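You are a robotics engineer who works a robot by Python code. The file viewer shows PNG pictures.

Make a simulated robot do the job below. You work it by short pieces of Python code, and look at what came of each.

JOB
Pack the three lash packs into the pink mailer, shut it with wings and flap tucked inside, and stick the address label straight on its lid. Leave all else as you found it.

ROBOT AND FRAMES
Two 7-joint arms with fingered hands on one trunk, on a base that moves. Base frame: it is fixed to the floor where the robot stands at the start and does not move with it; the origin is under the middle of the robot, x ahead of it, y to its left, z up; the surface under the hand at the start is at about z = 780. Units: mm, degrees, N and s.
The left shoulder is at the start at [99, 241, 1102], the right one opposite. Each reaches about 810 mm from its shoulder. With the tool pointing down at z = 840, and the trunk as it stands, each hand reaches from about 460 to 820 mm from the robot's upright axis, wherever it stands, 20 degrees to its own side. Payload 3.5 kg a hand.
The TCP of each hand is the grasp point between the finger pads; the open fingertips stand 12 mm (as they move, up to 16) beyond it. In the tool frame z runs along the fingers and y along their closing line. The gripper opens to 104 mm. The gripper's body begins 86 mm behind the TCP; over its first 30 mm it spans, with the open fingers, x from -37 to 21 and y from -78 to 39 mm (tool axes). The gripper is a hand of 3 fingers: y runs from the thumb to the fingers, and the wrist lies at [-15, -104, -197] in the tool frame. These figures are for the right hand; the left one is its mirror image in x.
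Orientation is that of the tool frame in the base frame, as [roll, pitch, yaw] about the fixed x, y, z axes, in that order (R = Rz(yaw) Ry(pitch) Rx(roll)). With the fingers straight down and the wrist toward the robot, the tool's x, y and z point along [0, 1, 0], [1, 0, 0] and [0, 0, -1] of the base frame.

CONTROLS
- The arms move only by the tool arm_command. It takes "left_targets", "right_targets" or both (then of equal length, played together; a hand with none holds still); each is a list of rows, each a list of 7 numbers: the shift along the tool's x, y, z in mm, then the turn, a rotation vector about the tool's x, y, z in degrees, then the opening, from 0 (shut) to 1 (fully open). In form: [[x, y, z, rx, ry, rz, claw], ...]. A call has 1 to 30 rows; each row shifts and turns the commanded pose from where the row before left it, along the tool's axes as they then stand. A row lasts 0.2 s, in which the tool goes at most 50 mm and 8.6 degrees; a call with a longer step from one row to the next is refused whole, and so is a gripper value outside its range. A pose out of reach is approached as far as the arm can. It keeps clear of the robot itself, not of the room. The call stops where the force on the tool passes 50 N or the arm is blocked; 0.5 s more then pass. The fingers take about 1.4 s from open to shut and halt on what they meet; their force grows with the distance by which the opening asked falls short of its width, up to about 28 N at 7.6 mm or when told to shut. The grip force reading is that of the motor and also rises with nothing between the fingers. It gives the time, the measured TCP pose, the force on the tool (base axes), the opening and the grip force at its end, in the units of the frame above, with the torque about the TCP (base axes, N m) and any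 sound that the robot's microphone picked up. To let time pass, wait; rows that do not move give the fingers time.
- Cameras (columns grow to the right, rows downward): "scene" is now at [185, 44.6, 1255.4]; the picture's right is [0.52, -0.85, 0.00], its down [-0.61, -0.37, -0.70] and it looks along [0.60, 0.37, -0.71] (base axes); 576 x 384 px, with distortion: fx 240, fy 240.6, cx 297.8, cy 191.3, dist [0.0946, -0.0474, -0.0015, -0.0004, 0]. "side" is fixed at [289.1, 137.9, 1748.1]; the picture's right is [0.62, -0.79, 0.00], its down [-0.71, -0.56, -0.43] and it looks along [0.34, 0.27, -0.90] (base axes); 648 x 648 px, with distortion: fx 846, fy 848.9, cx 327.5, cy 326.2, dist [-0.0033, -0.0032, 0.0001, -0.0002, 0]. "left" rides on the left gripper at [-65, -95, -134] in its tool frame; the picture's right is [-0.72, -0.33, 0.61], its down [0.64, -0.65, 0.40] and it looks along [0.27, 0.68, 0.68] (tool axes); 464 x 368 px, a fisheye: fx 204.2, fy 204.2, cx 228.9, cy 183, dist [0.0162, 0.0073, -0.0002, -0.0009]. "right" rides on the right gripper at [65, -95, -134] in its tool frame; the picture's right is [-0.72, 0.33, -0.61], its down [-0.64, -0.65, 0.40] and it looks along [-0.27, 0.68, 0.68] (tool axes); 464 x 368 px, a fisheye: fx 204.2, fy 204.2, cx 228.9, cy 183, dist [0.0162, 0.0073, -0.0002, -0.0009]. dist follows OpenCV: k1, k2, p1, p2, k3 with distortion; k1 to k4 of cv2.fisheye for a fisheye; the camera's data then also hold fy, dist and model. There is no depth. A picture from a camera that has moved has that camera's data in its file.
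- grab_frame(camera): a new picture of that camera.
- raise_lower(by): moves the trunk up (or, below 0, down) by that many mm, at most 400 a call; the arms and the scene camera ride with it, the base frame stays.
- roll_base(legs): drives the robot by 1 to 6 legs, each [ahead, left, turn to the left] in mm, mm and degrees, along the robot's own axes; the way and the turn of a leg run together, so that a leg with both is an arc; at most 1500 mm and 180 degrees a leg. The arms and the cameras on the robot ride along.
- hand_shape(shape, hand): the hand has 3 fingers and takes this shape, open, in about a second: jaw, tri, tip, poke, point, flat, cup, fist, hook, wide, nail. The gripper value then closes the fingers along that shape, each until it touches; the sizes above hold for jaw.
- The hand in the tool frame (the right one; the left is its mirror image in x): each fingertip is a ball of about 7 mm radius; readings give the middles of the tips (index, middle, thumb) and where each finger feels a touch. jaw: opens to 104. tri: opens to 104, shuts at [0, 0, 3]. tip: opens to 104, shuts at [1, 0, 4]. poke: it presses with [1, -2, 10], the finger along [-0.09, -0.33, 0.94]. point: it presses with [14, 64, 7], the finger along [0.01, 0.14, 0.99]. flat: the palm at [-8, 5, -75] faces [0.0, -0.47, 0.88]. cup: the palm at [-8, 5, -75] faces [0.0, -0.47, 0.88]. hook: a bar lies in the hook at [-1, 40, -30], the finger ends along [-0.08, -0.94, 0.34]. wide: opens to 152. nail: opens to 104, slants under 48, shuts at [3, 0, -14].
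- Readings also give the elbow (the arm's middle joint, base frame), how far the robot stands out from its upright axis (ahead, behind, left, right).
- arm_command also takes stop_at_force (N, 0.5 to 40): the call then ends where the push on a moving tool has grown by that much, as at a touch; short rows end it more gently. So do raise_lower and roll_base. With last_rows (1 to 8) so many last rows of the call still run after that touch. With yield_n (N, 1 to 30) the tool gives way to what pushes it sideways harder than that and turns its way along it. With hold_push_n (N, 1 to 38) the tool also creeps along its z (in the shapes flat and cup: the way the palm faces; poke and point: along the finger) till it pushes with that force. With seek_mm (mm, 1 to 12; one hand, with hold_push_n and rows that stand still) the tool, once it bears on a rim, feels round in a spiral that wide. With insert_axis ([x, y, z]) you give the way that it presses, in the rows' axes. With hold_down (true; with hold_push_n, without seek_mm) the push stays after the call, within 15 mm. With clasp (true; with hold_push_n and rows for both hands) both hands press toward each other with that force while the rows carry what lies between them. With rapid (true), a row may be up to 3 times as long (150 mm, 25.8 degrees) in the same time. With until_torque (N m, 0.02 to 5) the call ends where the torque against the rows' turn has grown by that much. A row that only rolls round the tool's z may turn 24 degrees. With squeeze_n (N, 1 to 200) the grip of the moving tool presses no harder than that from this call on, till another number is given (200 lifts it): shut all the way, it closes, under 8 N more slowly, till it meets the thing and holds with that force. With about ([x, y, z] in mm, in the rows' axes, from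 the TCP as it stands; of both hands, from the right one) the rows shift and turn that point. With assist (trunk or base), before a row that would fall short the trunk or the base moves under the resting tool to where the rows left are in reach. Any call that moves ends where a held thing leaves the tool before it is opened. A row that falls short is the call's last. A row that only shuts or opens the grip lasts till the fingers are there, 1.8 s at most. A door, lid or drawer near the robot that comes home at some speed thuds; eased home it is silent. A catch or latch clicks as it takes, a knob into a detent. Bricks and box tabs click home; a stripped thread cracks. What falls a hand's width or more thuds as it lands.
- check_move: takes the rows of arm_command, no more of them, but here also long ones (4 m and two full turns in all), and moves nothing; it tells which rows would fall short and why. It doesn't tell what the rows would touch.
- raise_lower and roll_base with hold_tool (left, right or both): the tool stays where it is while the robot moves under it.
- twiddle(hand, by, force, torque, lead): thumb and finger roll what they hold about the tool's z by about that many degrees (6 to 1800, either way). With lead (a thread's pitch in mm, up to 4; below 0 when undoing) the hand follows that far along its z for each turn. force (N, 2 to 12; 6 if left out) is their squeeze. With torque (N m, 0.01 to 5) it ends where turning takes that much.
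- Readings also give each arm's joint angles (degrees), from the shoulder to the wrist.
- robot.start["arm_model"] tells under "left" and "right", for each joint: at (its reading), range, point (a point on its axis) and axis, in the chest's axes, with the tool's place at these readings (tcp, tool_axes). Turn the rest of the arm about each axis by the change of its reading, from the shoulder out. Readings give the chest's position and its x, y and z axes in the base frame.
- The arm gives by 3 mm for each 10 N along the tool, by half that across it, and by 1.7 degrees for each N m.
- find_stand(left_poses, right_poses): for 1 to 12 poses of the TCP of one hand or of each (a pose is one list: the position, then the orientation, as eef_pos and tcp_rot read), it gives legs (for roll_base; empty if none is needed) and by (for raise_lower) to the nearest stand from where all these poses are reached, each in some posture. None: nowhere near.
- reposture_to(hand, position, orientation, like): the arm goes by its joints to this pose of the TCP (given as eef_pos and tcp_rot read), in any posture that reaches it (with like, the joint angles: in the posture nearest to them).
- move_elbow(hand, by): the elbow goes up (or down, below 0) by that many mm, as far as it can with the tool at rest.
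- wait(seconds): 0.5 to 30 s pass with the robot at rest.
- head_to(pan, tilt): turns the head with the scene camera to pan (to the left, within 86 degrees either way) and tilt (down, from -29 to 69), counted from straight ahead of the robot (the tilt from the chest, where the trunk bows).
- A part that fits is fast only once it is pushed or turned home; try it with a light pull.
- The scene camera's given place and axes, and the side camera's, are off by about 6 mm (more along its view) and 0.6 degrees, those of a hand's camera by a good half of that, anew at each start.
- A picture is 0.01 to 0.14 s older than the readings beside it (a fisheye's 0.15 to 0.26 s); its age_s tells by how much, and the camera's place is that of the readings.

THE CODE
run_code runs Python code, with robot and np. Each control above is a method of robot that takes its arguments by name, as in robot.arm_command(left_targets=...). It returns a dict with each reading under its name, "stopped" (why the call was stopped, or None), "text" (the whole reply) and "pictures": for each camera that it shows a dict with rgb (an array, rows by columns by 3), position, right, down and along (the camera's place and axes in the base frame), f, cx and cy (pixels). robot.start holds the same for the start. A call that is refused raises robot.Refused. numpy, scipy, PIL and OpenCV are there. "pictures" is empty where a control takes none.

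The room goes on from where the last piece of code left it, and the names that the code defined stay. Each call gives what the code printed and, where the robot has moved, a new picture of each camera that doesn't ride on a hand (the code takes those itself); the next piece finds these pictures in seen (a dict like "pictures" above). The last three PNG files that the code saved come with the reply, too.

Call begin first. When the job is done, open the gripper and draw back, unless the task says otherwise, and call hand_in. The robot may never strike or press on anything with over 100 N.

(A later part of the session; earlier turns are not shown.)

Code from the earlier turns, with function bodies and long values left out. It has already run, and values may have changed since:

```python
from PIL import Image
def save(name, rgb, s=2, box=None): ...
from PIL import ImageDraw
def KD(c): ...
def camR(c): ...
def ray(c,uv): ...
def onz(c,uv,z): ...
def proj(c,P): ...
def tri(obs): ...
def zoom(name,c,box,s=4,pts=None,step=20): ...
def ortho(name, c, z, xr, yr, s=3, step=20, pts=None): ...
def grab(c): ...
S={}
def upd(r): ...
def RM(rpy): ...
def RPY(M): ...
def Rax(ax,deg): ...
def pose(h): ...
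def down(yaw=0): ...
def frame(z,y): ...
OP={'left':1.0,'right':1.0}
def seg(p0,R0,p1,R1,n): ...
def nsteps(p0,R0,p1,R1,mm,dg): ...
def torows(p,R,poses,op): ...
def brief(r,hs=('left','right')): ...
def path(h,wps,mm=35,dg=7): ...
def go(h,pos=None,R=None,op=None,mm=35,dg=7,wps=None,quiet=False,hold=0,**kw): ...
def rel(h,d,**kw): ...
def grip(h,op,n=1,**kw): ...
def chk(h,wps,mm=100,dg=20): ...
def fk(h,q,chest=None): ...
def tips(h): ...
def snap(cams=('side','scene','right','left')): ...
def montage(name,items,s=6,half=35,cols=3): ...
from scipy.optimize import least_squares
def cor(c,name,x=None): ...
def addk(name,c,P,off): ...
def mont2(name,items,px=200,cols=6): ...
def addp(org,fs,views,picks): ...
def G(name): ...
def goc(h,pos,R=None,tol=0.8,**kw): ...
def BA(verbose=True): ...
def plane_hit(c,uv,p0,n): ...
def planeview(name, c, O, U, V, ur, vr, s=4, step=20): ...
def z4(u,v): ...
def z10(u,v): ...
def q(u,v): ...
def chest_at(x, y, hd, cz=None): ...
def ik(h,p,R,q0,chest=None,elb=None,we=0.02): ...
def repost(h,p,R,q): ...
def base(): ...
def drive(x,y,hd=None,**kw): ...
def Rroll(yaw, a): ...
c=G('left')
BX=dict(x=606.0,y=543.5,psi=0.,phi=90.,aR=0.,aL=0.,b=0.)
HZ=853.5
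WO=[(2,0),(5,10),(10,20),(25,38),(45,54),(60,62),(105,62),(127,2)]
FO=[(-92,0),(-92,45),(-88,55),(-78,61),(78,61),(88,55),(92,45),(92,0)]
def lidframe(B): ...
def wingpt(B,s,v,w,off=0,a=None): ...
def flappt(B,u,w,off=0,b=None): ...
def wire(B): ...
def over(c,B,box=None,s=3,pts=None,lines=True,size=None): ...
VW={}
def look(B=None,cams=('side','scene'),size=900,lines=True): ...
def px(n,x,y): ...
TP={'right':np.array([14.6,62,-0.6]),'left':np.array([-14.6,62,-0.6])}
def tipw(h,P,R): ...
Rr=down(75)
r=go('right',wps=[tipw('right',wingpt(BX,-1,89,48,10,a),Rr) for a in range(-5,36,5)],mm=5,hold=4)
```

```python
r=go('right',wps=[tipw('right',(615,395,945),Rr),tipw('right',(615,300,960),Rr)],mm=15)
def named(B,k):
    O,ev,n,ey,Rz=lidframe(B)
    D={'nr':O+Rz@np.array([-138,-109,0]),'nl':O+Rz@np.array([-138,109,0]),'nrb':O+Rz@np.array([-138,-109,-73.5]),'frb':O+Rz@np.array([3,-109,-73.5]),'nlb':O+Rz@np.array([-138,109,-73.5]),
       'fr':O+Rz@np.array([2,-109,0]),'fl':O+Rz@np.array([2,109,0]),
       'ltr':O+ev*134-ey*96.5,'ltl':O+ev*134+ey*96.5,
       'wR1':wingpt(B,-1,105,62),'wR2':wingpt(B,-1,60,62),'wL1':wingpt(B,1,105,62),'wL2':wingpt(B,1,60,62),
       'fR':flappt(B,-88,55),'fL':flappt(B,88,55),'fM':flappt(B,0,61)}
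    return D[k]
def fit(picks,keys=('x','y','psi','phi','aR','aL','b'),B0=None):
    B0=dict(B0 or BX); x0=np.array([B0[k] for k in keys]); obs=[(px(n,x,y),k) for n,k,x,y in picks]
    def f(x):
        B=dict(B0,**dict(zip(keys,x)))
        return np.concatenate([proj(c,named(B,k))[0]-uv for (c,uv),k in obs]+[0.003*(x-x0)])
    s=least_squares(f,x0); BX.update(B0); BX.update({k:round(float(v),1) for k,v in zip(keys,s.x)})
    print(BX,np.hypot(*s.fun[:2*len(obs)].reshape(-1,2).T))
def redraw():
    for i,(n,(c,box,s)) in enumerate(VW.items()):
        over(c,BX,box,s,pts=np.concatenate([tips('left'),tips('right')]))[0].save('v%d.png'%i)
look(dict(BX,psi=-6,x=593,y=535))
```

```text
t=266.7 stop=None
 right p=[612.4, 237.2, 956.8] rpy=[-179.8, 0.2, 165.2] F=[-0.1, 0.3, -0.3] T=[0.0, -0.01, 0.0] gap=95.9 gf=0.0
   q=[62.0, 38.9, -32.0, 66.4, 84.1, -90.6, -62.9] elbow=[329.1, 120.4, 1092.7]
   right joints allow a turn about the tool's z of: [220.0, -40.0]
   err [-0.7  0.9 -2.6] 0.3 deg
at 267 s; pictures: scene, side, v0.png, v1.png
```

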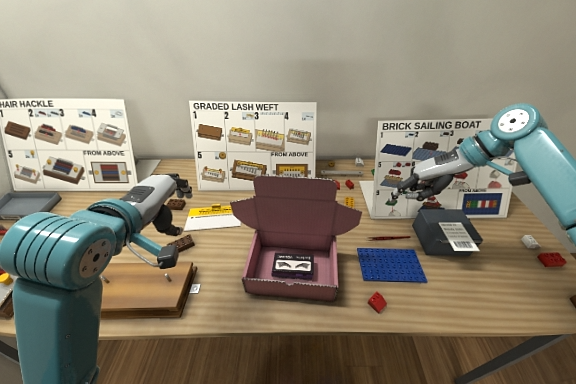

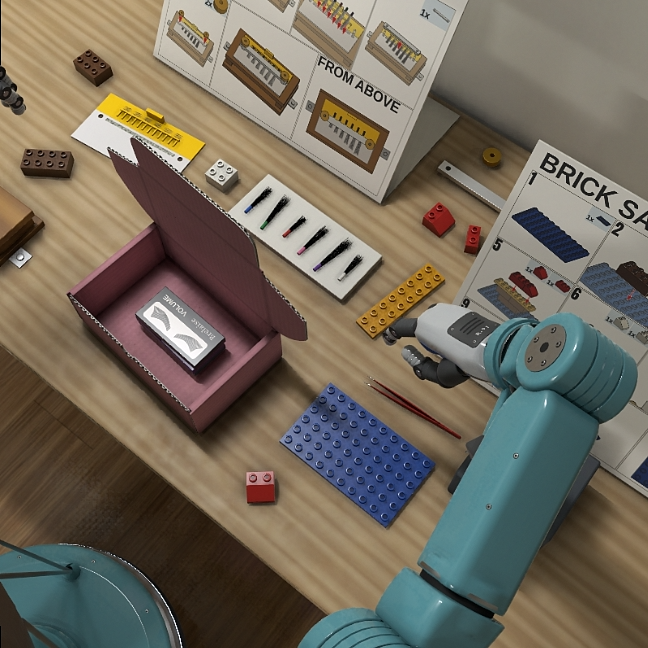

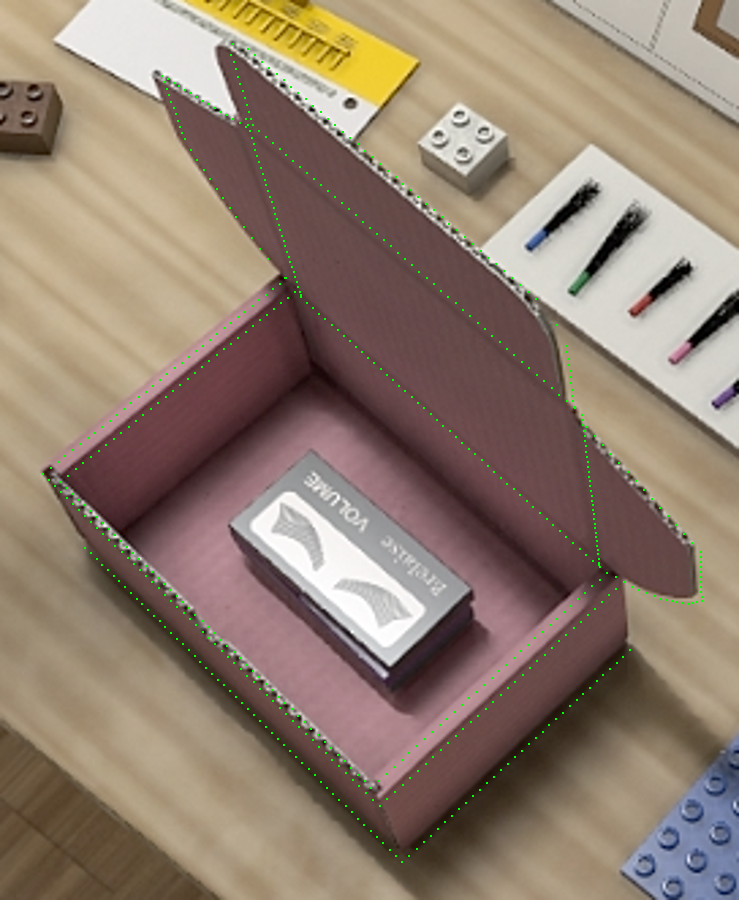

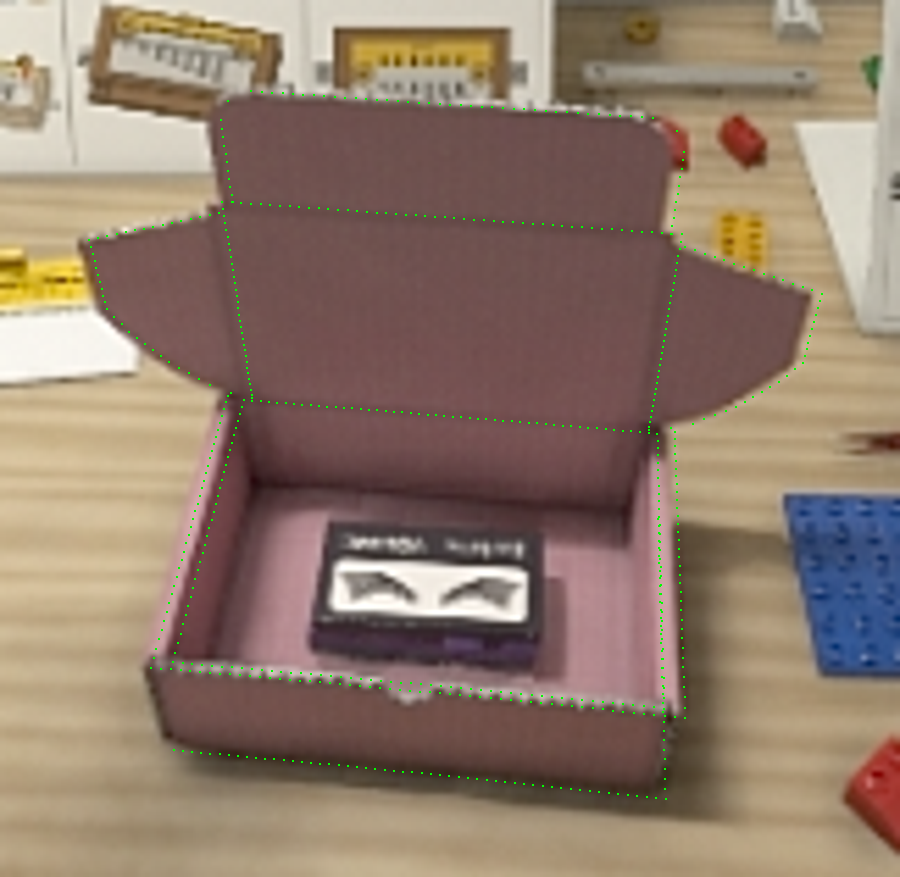

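```python
BX.update(x=593.3,y=537.5,psi=-5.8)
def bpt(x,y,z,B=None):
    O,ev,n,ey,Rz=lidframe(B or BX); p=O+Rz@np.array([x,y,0.]); p[2]=z; return p
r=go('left',wps=[((480,700,960),down(-45)),(bpt(-70,20,900),down(-55))],op=0.0,mm=25,squeeze_n=4)
r=go('left',bpt(-68,20,836),down(-55),mm=10)
r=go('left',bpt(-68,20,820),down(-55),mm=2,stop_at_force=2.5)
r=grip('left',0,n=5,hold_push_n=8,hold_down=True)
look()
```

```text
t=270.2 stop=None
 left p=[527.5, 564.6, 900.7] rpy=[-179.8, 0.1, 35.2] F=[-0.5, 0.5, -0.3] T=[0.02, -0.02, -0.01] gap=0.0 gf=4.0
   q=[39.2, 11.9, -35.9, 104.5, 37.6, -85.4, -7.5] elbow=[293.7, 827.1, 974.4]
   left joints allow a turn about the tool's z of: [160.0, -90.0]
   err [1.8 0.1 0.7] 0.3 deg
t=272.1 stop=None
 left p=[527.2, 562.6, 835.5] rpy=[179.8, 0.0, 35.0] F=[0.0, 0.0, 0.3] T=[-0.01, 0.0, 0.0] gap=0.0 gf=4.1
   q=[33.6, 12.7, -38.0, 98.4, 35.4, -74.6, -12.3] elbow=[271.3, 830.0, 954.6]
   left joints allow a turn about the tool's z of: [110.0, -70.0]
   err [-0.5 -1.7 -0.5] 0.2 deg
t=274.1 stop=stopped in row 7 (left hand): the force on the tool changed by as much as was asked; the commanded pose now lies on the row's line, as far along as the tool got
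 left p=[527.1, 562.5, 829.2] rpy=[179.8, 0.0, 35.0] F=[0.2, 0.4, 0.1] T=[-0.01, -0.04, 0.0] gap=0.0 gf=3.9
   q=[33.1, 12.8, -38.1, 97.5, 35.3, -73.4, -12.9] elbow=[268.0, 829.5, 955.1]
   left joints allow a turn about the tool's z of: [110.0, -70.0]
   stopped in row 7 (left hand): the force on the tool changed by as much as was asked; the commanded pose now lies on the row's line, as far along as the tool got
   err [-0.6 -1.8  9.2] 0.2 deg
t=275.3 stop=None
 left p=[527.0, 562.2, 828.9] rpy=[179.7, -0.1, 35.0] F=[-0.5, 1.2, 7.2] T=[0.06, 0.07, -0.05] gap=0.0 gf=4.0
   q=[33.0, 12.8, -38.2, 97.4, 35.3, -73.1, -12.9] elbow=[268.0, 829.5, 955.1]
   left_mean force: [-0.28, 0.94, 6.19]
   left_still pressing with: 8
   left_touch: [None, None, [-2.0, -6.1, 8.7]]
   right_mean force: [0.06, 0.01, 0.37]
   left joints allow a turn about the tool's z of: [100.0, -60.0]
at 275 s; pictures: scene, side, v0.png, v1.png
```

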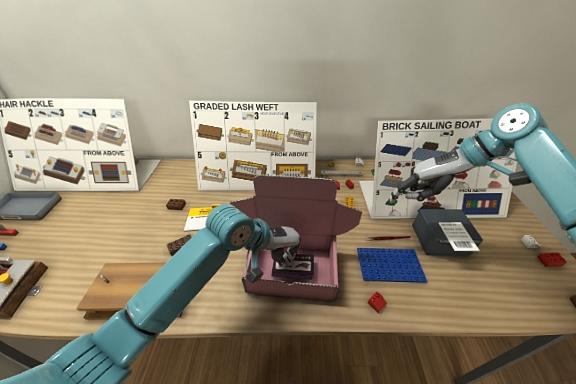

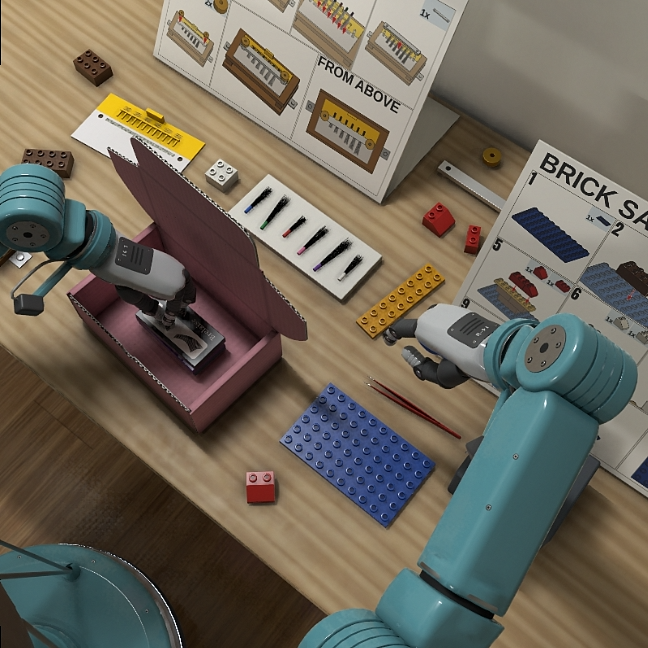

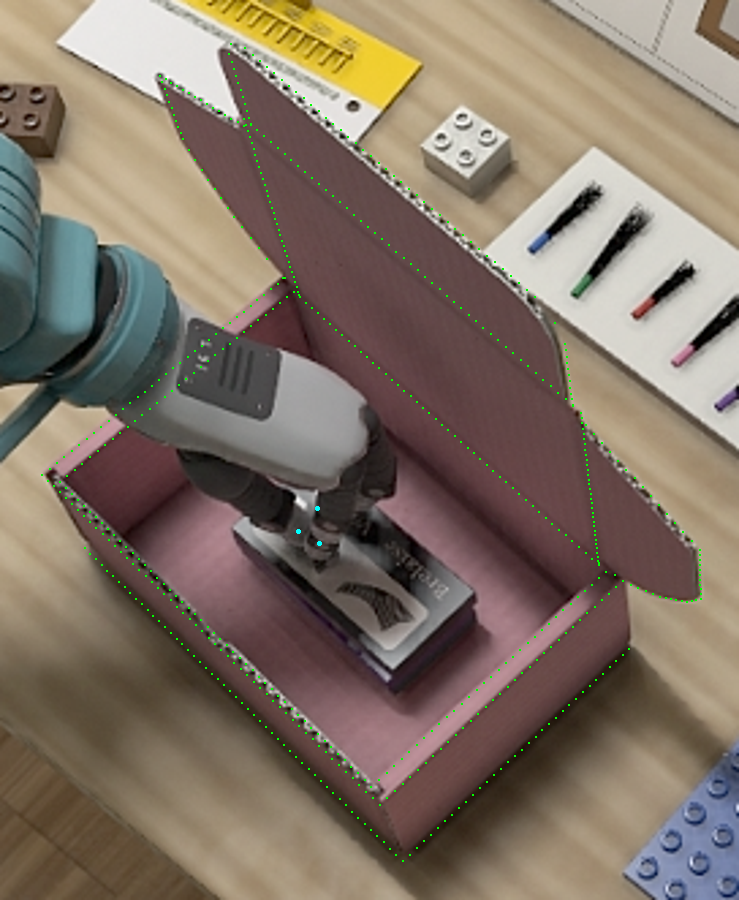

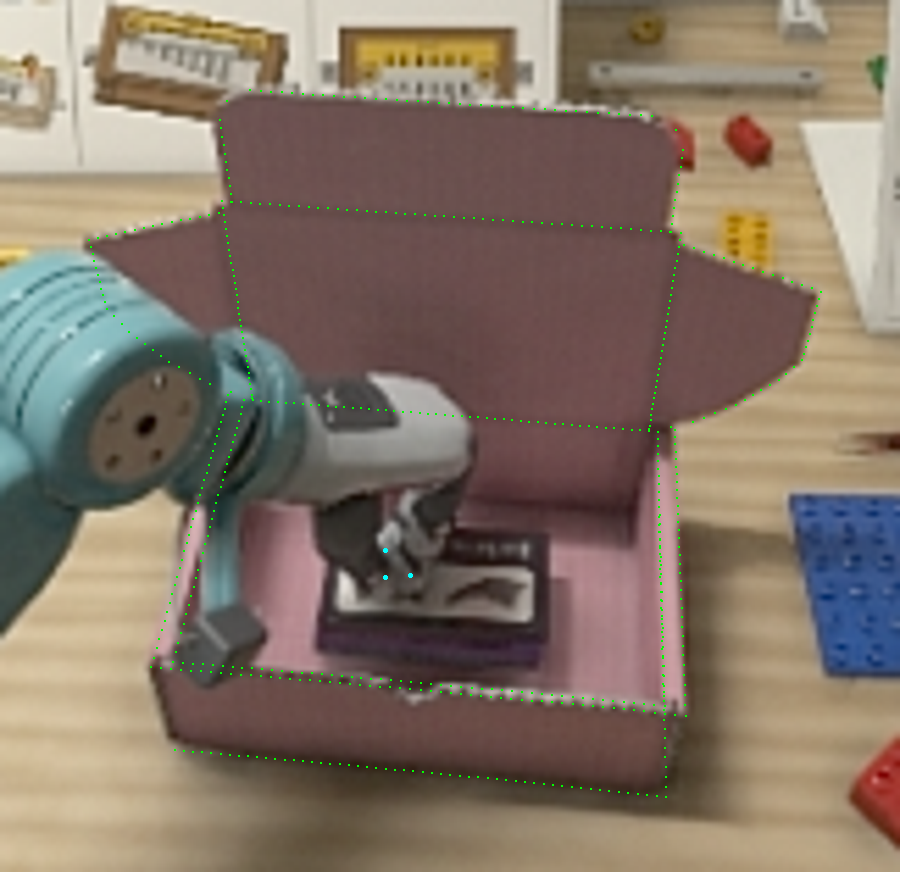

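```python
Rr=down(70)
r=go('right',wps=[tipw('right',wingpt(BX,-1,85,90,20,0),Rr),tipw('right',wingpt(BX,-1,85,48,18,0),Rr)],mm=15)
r=go('right',wps=[tipw('right',wingpt(BX,-1,85,48,10,a),Rr) for a in range(-5,46,5)],mm=5,hold=5)
look(dict(BX,aR=45))
```

```text
t=277.2 stop=None
 right p=[588.3, 327.8, 937.9] rpy=[-179.9, 0.2, 160.2] F=[-1.0, -0.6, -0.2] T=[0.0, 0.0, 0.01] gap=95.9 gf=0.0
   q=[53.7, 36.4, -33.8, 85.5, 77.4, -82.5, -42.5] elbow=[313.4, 133.8, 1058.3]
   left_still pressing with: 8
   left_touch: [None, None, [-2.0, -7.7, 8.7]]
   right joints allow a turn about the tool's z of: [110.0, -80.0]
   err [-0.8 -0.9  0. ] 0.3 deg
t=280.5 stop=None
 right p=[547.0, 341.2, 938.1] rpy=[179.8, -0.3, 159.8] F=[1.2, -1.5, -1.3] T=[0.0, 0.0, -0.11] gap=95.9 gf=0.0
   q=[47.9, 40.1, -32.5, 97.9, 77.4, -81.7, -35.0] elbow=[291.1, 115.4, 1047.3]
   left_mean force: [-0.88, 0.37, 7.45]
   left_still pressing with: 8
   left_touch: [None, None, [-3.2, -5.5, 9.4]]
   right_mean force: [1.73, -2.22, 0.14]
   right_touch: [[18.6, 65.6, 2.9], None, None]
   right joints allow a turn about the tool's z of: [100.0, -150.0]
   err [1.8 1.  0.2] 0.4 deg
at 281 s; pictures: scene, side, v0.png, v1.png
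```

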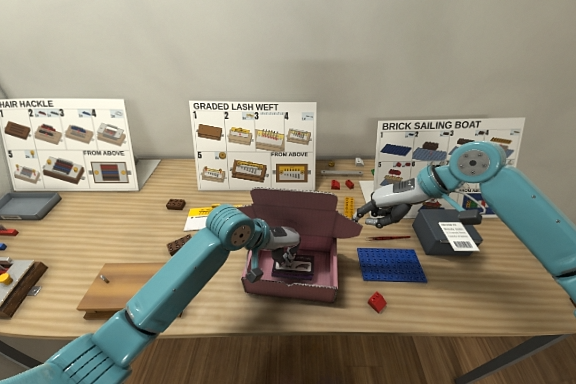

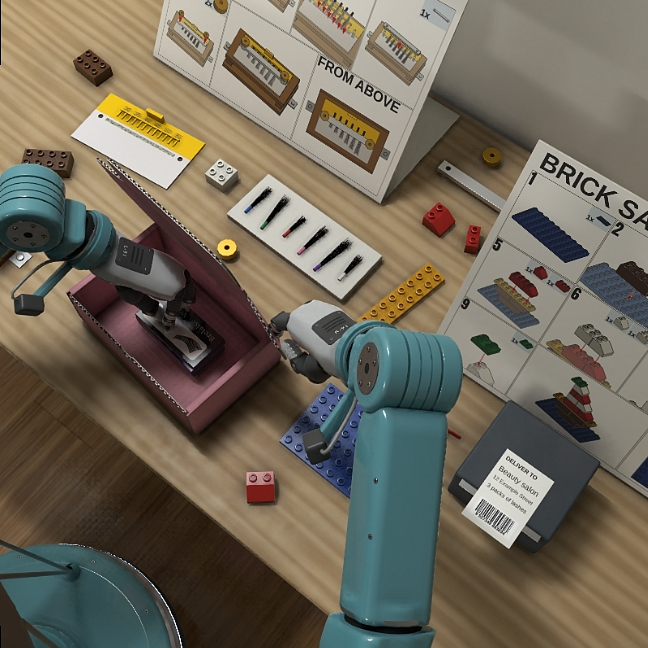

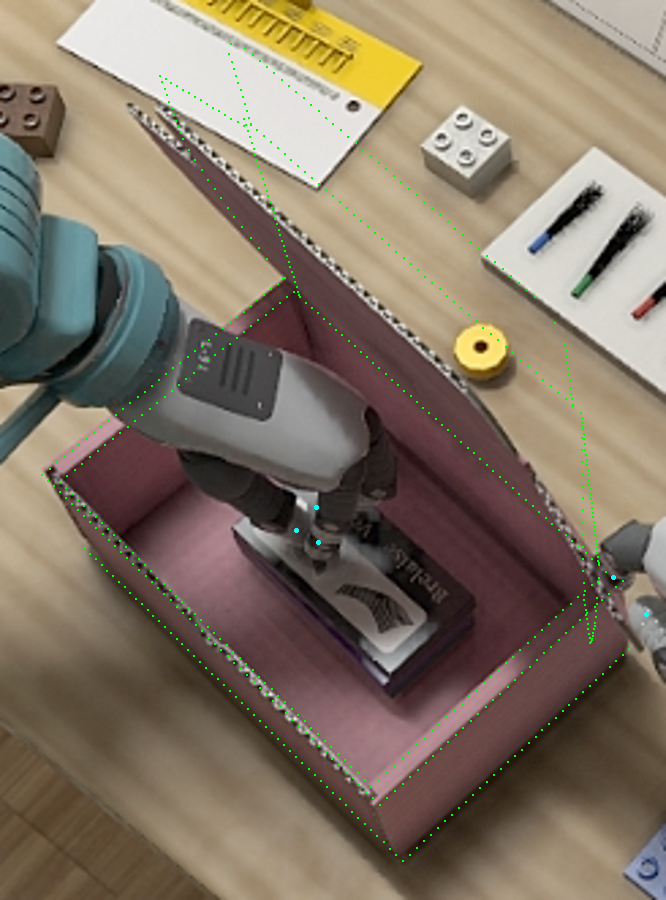

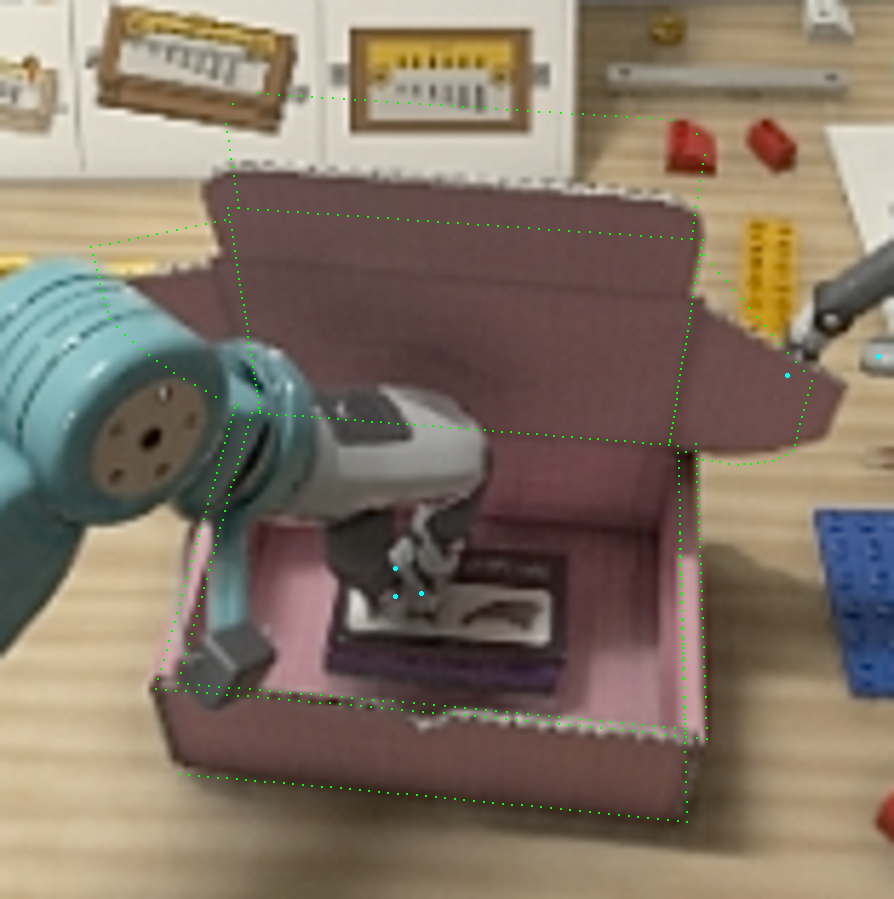

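```python
fit([('scene','wR1',848,384),('scene','wR2',828,438),('scene','ltr',700,297),('scene','ltl',213,260),('scene','fR',698,212),('scene','fL',208,184),('scene','nr',706,745),('scene','nl',152,686),
('side','nr',372,803),('side','nl',44,470),('side','wL1',130,110),('side','ltr',527,465)])
Bloaded=dict(BX); B0=dict(BX,phi=90)
r=go('right',wps=[tipw('right',wingpt(B0,-1,85,54,10,a),Rr) for a in (35,20,5,-10)],mm=6,hold=5)
look(dict(BX,phi=86,aR=5))
```

```text
{'x': 593.3, 'y': 536.8, 'psi': -6.8, 'phi': 78.3, 'aR': 15.6, 'aL': 0.5, 'b': 1.2} [0.5 0.3 0.8 0.7 1.  1.1 0.6 0.4 1.  0.3 2.  0.1]
t=283.8 stop=None
 right p=[585.6, 324.1, 939.1] rpy=[-180.0, 0.3, 160.2] F=[0.4, -0.2, 0.0] T=[0.0, -0.05, -0.02] gap=95.9 gf=0.1
   q=[53.5, 36.8, -33.4, 86.0, 77.7, -82.7, -42.6] elbow=[310.3, 130.0, 1059.3]
   left_mean force: [-0.5, 0.26, 7.29]
   left_still pressing with: 8
   left_touch: [None, None, [-3.7, -5.8, 9.3]]
   right_mean force: [-0.02, -0.01, 0.2]
   right joints allow a turn about the tool's z of: [110.0, -90.0]
   err [-1.8 -0.3  1.2] 0.4 deg
at 284 s; pictures: scene, side, v0.png, v1.png
```

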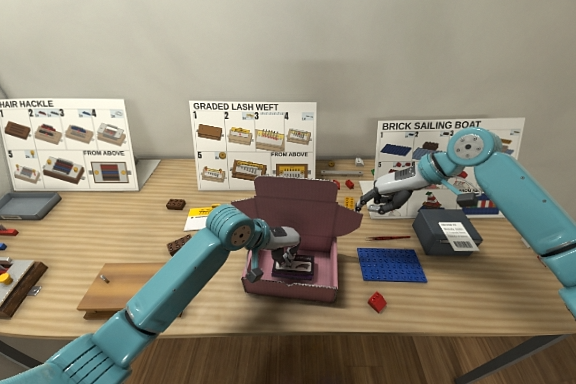

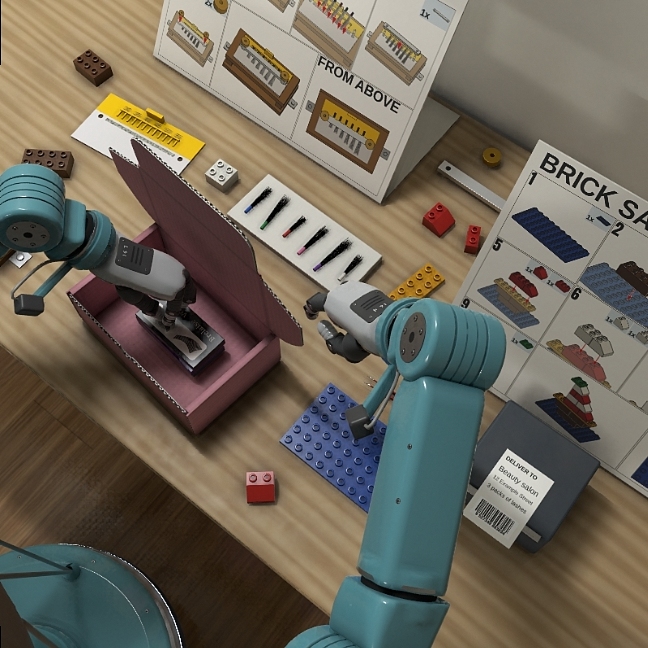

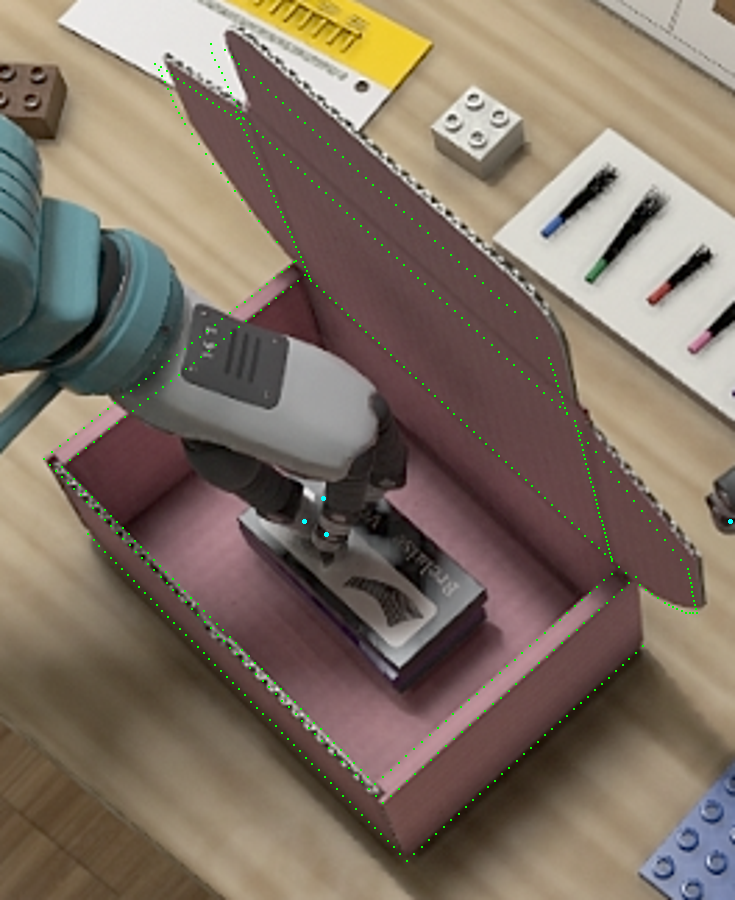

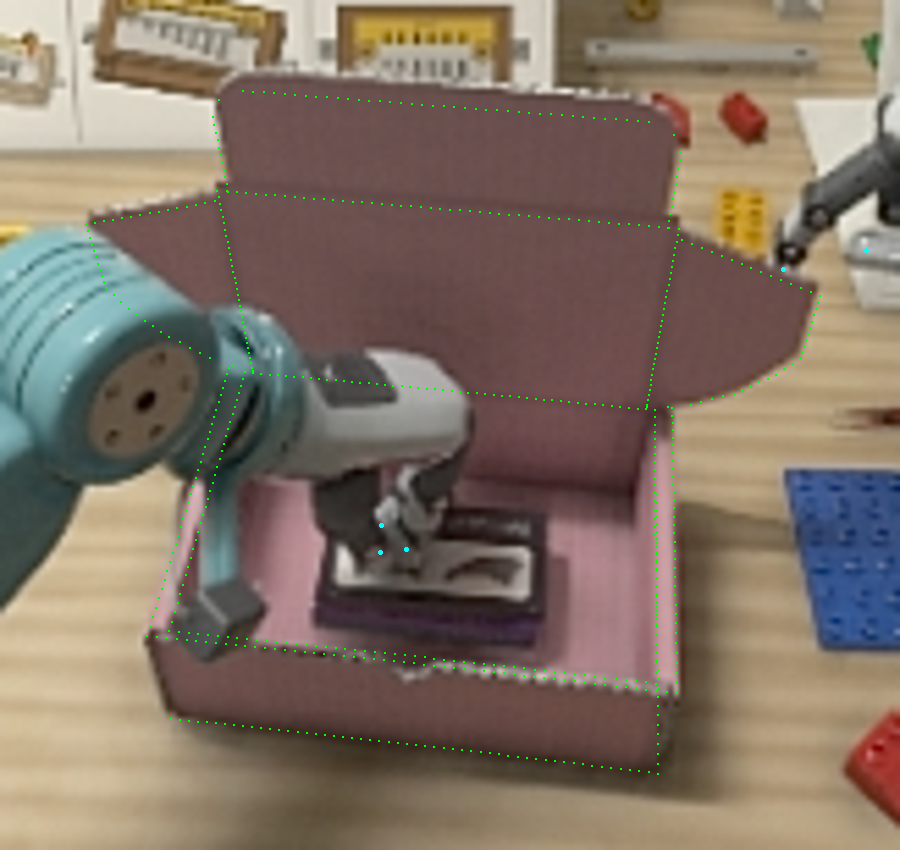

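```python
BX.update(phi=89,aR=2,aL=0,b=0)
r=grip('left',0,n=5,hold_push_n=15,hold_down=True)
def foldpt(s,a,v=68,w=52,off=10,tilt=13,phi0=None):
    ph=(phi0 or BX['phi'])-tilt*np.cos(np.radians(a))*min(1,max(a,0)/18)
    return wingpt(dict(BX,phi=ph),s,v,w,off,a)
r=go('right',wps=[tipw('right',foldpt(-1,-8),Rr)],mm=10,quiet=True)
for A in ((0,5,10,15,20,25,30),(35,40,45,50),(55,60,65,70)):
    r=go('right',wps=[tipw('right',foldpt(-1,a),Rr) for a in A],mm=5,hold=4,stop_at_force=8)
    if r['stopped']: break
look(dict(BX,aR=70,phi=84))
```

```text
t=285.0 stop=None
 left p=[526.9, 562.9, 829.1] rpy=[179.5, -0.2, 35.0] F=[-1.9, 0.0, 14.9] T=[0.04, 0.14, -0.03] gap=0.0 gf=4.4
   q=[33.0, 12.8, -38.1, 97.3, 35.4, -72.9, -13.0] elbow=[267.1, 831.7, 955.3]
   left_mean force: [-1.52, 1.09, 13.75]
   left_still pressing with: 15
   left_touch: [None, None, [-3.4, -7.4, 9.8]]
   right_mean force: [0.02, -0.22, -0.13]
   left joints allow a turn about the tool's z of: [100.0, -60.0]
t=290.4 stop=None
 right p=[537.0, 332.2, 915.5] rpy=[179.8, -0.3, 159.9] F=[3.2, -0.2, 0.6] T=[0.03, -0.03, -0.19] gap=0.0 gf=0.2
   q=[43.5, 42.0, -31.6, 99.1, 77.3, -78.9, -37.3] elbow=[274.4, 110.7, 1036.3]
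   left_mean force: [-1.96, 1.23, 14.66]
   left_still pressing with: 15
   left_touch: [None, None, [-2.3, -6.7, 10.8]]
   right_mean force: [2.14, -0.55, 0.37]
   right_touch: [[18.1, 67.9, 5.0], None, None]
   right joints allow a turn about the tool's z of: [110.0, -150.0]
   err [-0.3  0.4 -0.2] 0.4 deg
t=292.3 stop=None
 right p=[524.1, 341.0, 915.3] rpy=[179.9, 0.1, 159.9] F=[1.0, -1.8, 0.7] T=[0.03, -0.01, -0.11] gap=0.0 gf=0.2
   q=[42.1, 42.4, -32.0, 103.0, 75.9, -78.5, -34.4] elbow=[264.4, 106.5, 1032.6]
   left_mean force: [-1.06, 1.29, 14.65]
   left_still pressing with: 15
   left_touch: [None, None, [-2.8, -7.1, 10.4]]
   right_mean force: [1.54, -1.42, 0.16]
   right_touch: [[19.4, 67.5, 4.7], None, None]
   right joints allow a turn about the tool's z of: [100.0, -150.0]
   err [-1.7 -1.1  0.7] 0.2 deg
t=294.3 stop=None
 right p=[520.2, 357.3, 915.2] rpy=[179.9, 0.0, 160.0] F=[0.7, -1.1, 0.1] T=[0.01, 0.0, -0.02] gap=0.0 gf=0.0
   q=[42.4, 41.0, -33.2, 104.6, 74.2, -78.5, -31.8] elbow=[269.1, 110.9, 1033.4]
   left_mean force: [-0.96, 1.25, 14.58]
   left_still pressing with: 15
   left_touch: [None, None, [-3.0, -7.4, 9.5]]
   right_mean force: [0.74, -1.46, 0.28]
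   right_touch: [[18.4, 70.0, -1.9], None, None]
   right joints allow a turn about the tool's z of: [100.0, -160.0]
   err [ 0.4  0.4 -1.1] 0.1 deg
at 294 s; pictures: scene, side, v0.png, v1.png
```

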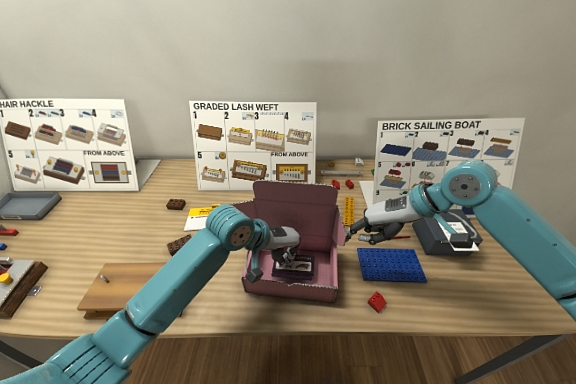

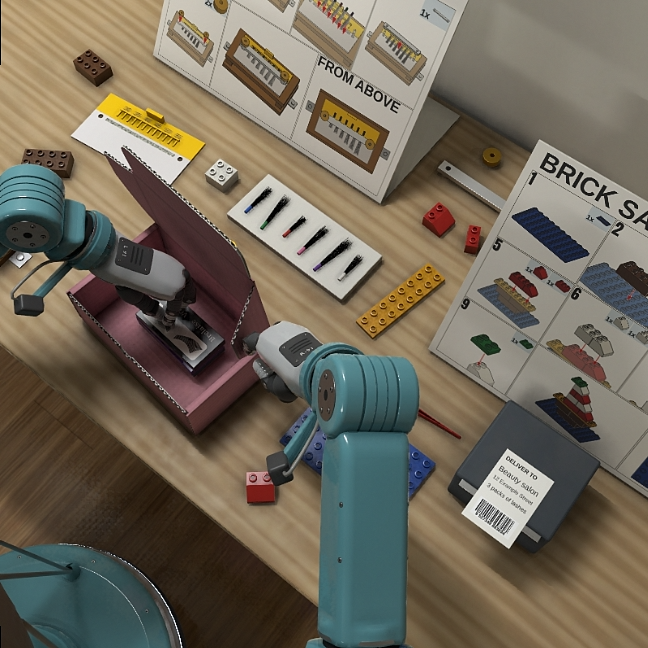

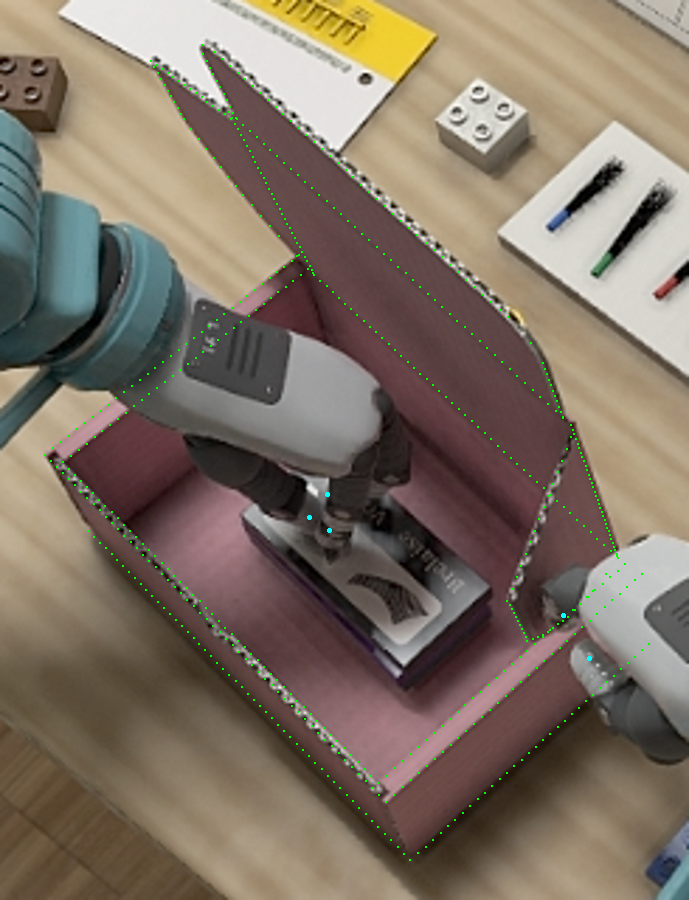

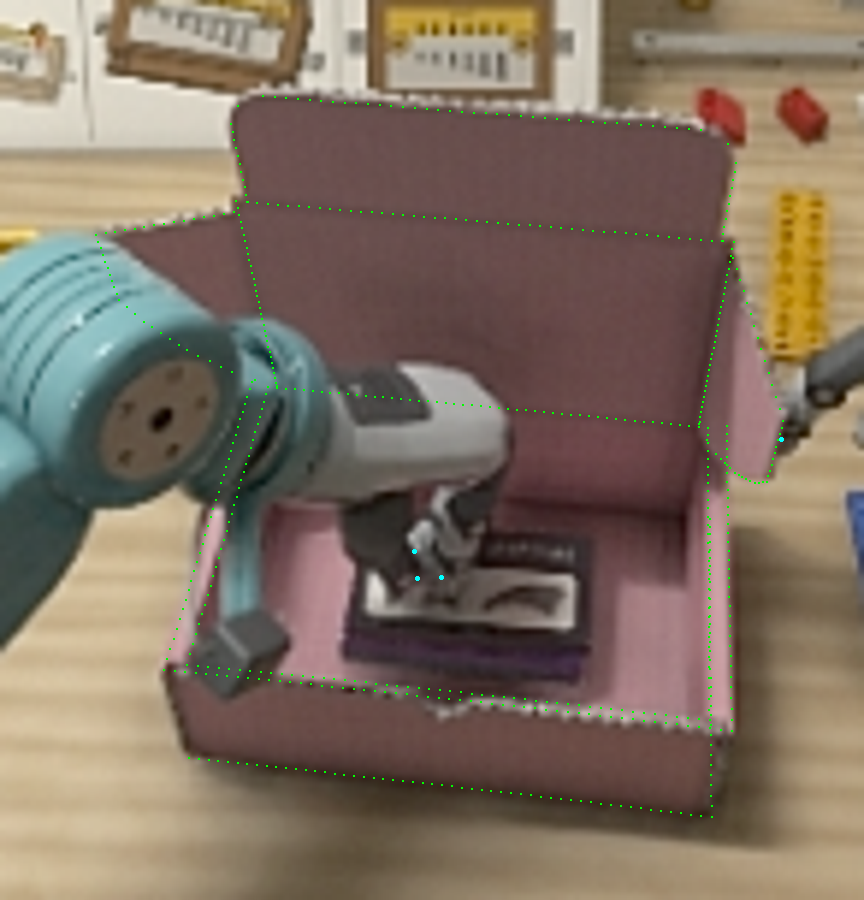

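```python
BX['phi']=88
r=go('right',wps=[tipw('right',foldpt(-1,a,tilt=9),Rr) for a in range(75,111,5)],mm=5,hold=4,stop_at_force=6)
look(dict(BX,aR=110,phi=91),cams=('side',)); Image.open('v0.png').save('held.png')
r=go('right',wps=[tipw('right',foldpt(-1,a,tilt=0),Rr) for a in range(100,49,-10)],mm=8,hold=5)
look(dict(BX,aR=85,phi=88))
```

```text
t=296.8 stop=None
 right p=[525.8, 391.3, 921.5] rpy=[180.0, 0.1, 160.0] F=[0.4, -1.8, -0.7] T=[-0.04, -0.02, -0.02] gap=0.0 gf=0.1
   q=[45.4, 36.4, -36.1, 104.3, 70.7, -79.5, -27.6] elbow=[288.6, 133.7, 1027.7]
   left_mean force: [-1.08, 1.02, 14.39]
   left_still pressing with: 15
   left_touch: [None, None, [-3.2, -6.7, 9.9]]
   right_mean force: [-0.27, -1.91, -0.22]
   right_touch: [[9.8, 70.5, -2.4], None, None]
   right joints allow a turn about the tool's z of: [90.0, -160.0]
   err [ 1.1 -0.8 -0.4] 0.1 deg
t=300.3 stop=None
 right p=[531.7, 340.4, 920.0] rpy=[-179.8, 0.1, 160.1] F=[0.9, 1.0, -0.6] T=[0.0, 0.0, -0.01] gap=96.3 gf=0.0
   q=[44.2, 41.4, -32.5, 101.0, 76.2, -79.4, -35.0] elbow=[275.2, 111.1, 1040.4]
   left_mean force: [-1.12, 0.79, 14.38]
   left_still pressing with: 15
   left_touch: [None, None, [-3.8, -7.1, 10.5]]
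   right_mean force: [-0.05, 0.08, 0.23]
   right joints allow a turn about the tool's z of: [100.0, -150.0]
   err [-2.3 -0.8  0.3] 0.2 deg
at 300 s; pictures: scene, side, held.png, v0.png, v1.png
```

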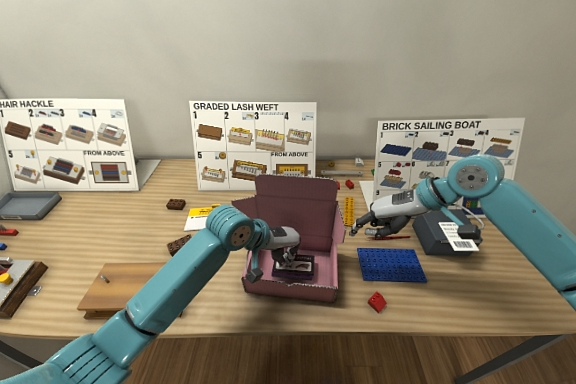

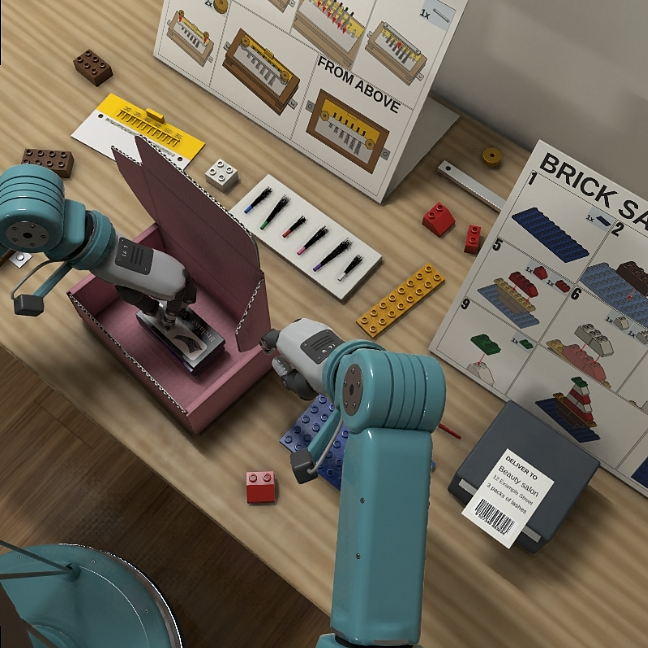

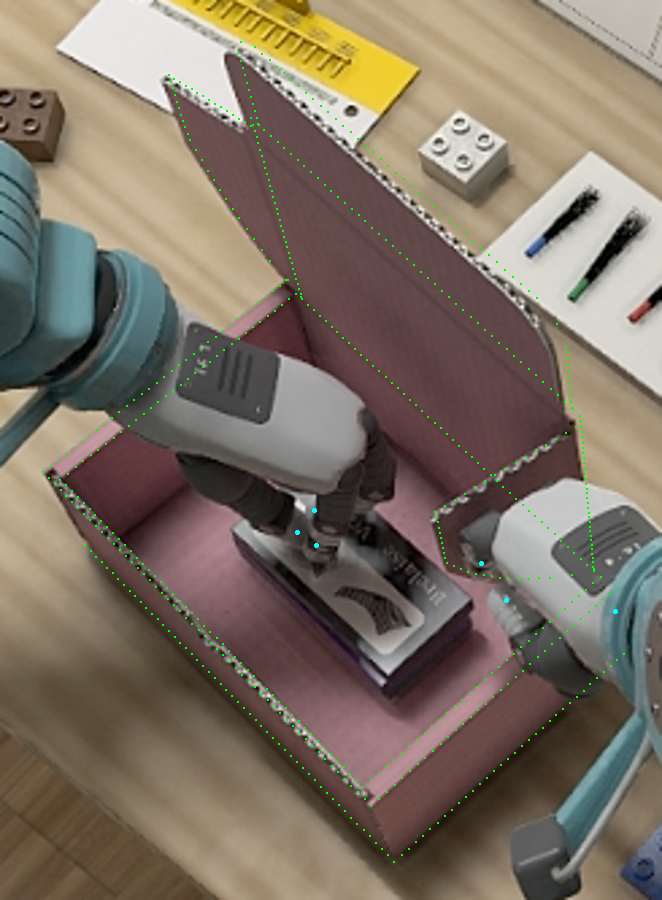

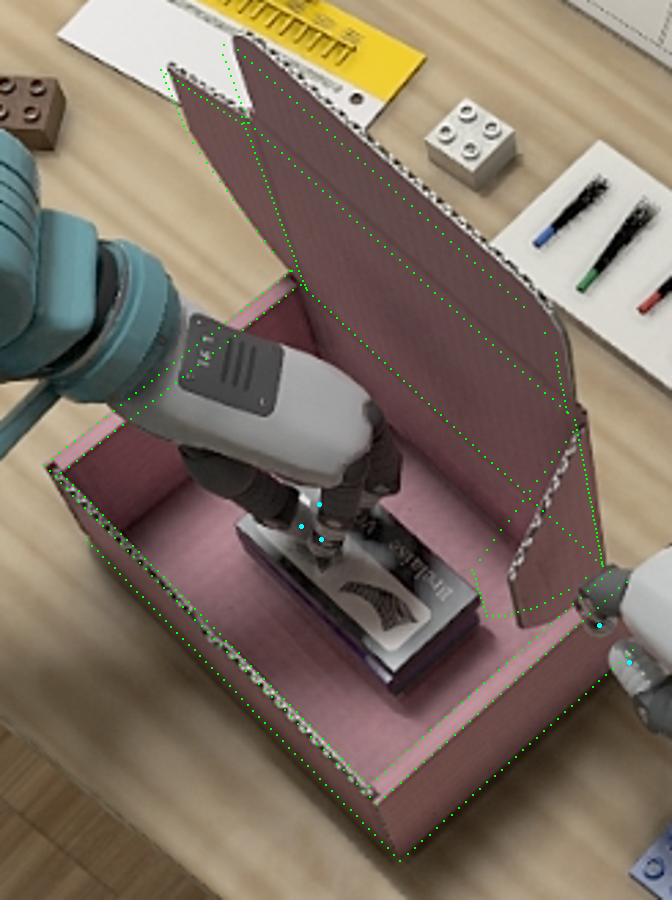

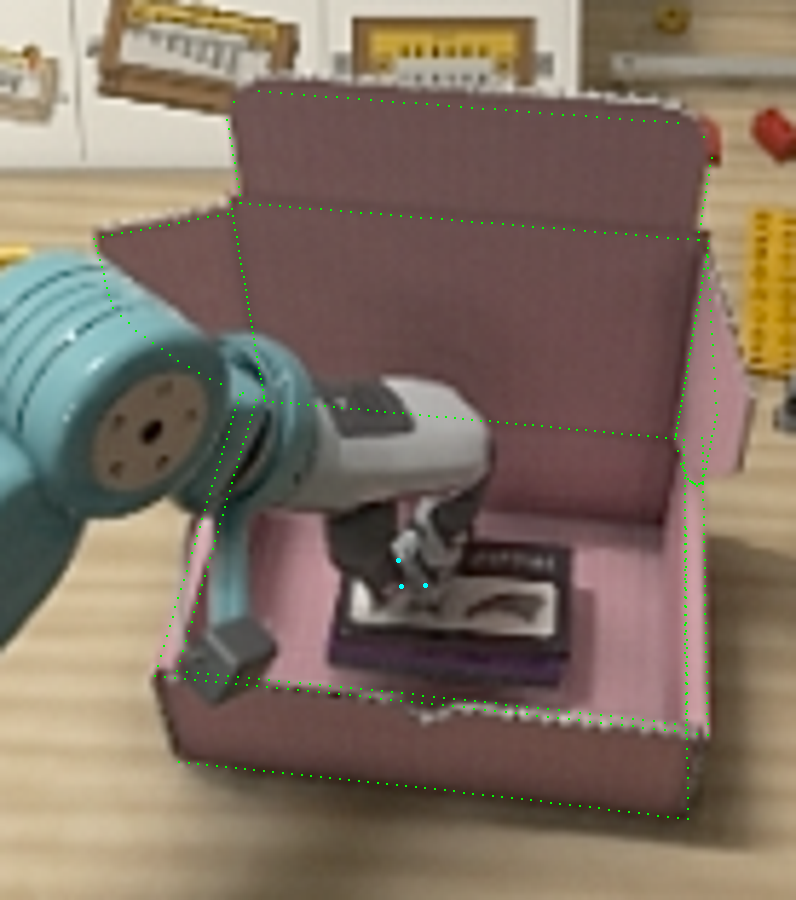

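```python
fit([('scene','wR1',755,400),('scene','wR2',742,470),('scene','ltr',709,234),('scene','ltl',232,199),('side','wR1',511,580),('side','wR2',520,628),('side','wL1',170,70),('side','nr',377,803),('side','nl',46,466)],keys=('x','y','psi','phi','aR'))
r=go('right',wps=[tipw('right',foldpt(-1,a,tilt=7),Rr) for a in list(range(60,121,10))+[125,130]],mm=6,hold=5,stop_at_force=6)
look(dict(BX,aR=130,phi=93),cams=('side',)); Image.open('v0.png').save('held.png')
r=go('right',wps=[tipw('right',foldpt(-1,a,tilt=0),Rr) for a in range(120,59,-10)],mm=8,hold=5)
look(dict(BX,aR=85))
```

```text
{'x': 593.6, 'y': 536.2, 'psi': -6.7, 'phi': 89.8, 'aR': 72.2, 'aL': 0, 'b': 0} [0.2 0.6 0.4 0.9 0.3 0.4 1.6 0.9 0.3]
t=304.9 stop=None
 right p=[537.1, 410.2, 923.8] rpy=[180.0, 0.2, 160.1] F=[-0.7, -1.9, 0.1] T=[0.0, -0.01, 0.04] gap=96.3 gf=0.1
   q=[48.2, 32.9, -37.9, 101.0, 69.3, -79.8, -27.1] elbow=[303.9, 155.0, 1029.2]
   left_mean force: [-0.67, 1.25, 14.33]
   left_still pressing with: 15
   left_touch: [None, None, [-2.3, -6.5, 10.0]]
   right_mean force: [-1.19, -1.98, 0.09]
   right_touch: [[11.0, 70.3, -2.9], None, None]
   right joints allow a turn about the tool's z of: [90.0, -150.0]
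   err [-0.   2.7 -0.4] 0.2 deg
t=308.8 stop=None
 right p=[531.6, 345.9, 920.7] rpy=[-179.8, -0.3, 160.1] F=[-0.9, 0.0, 0.0] T=[0.01, 0.0, 0.01] gap=96.3 gf=0.1
   q=[44.5, 40.9, -33.0, 101.1, 76.0, -79.6, -34.2] elbow=[275.7, 115.0, 1043.1]
   left_mean force: [-0.72, 0.86, 14.34]
   left_still pressing with: 15
   left_touch: [None, None, [-2.4, -6.9, 10.7]]
   right_mean force: [0.03, 0.06, 0.25]
   right joints allow a turn about the tool's z of: [100.0, -150.0]
   err [ 0.8 -1.5 -0.1] 0.4 deg
at 309 s; pictures: scene, side, held.png, v0.png, v1.png
```

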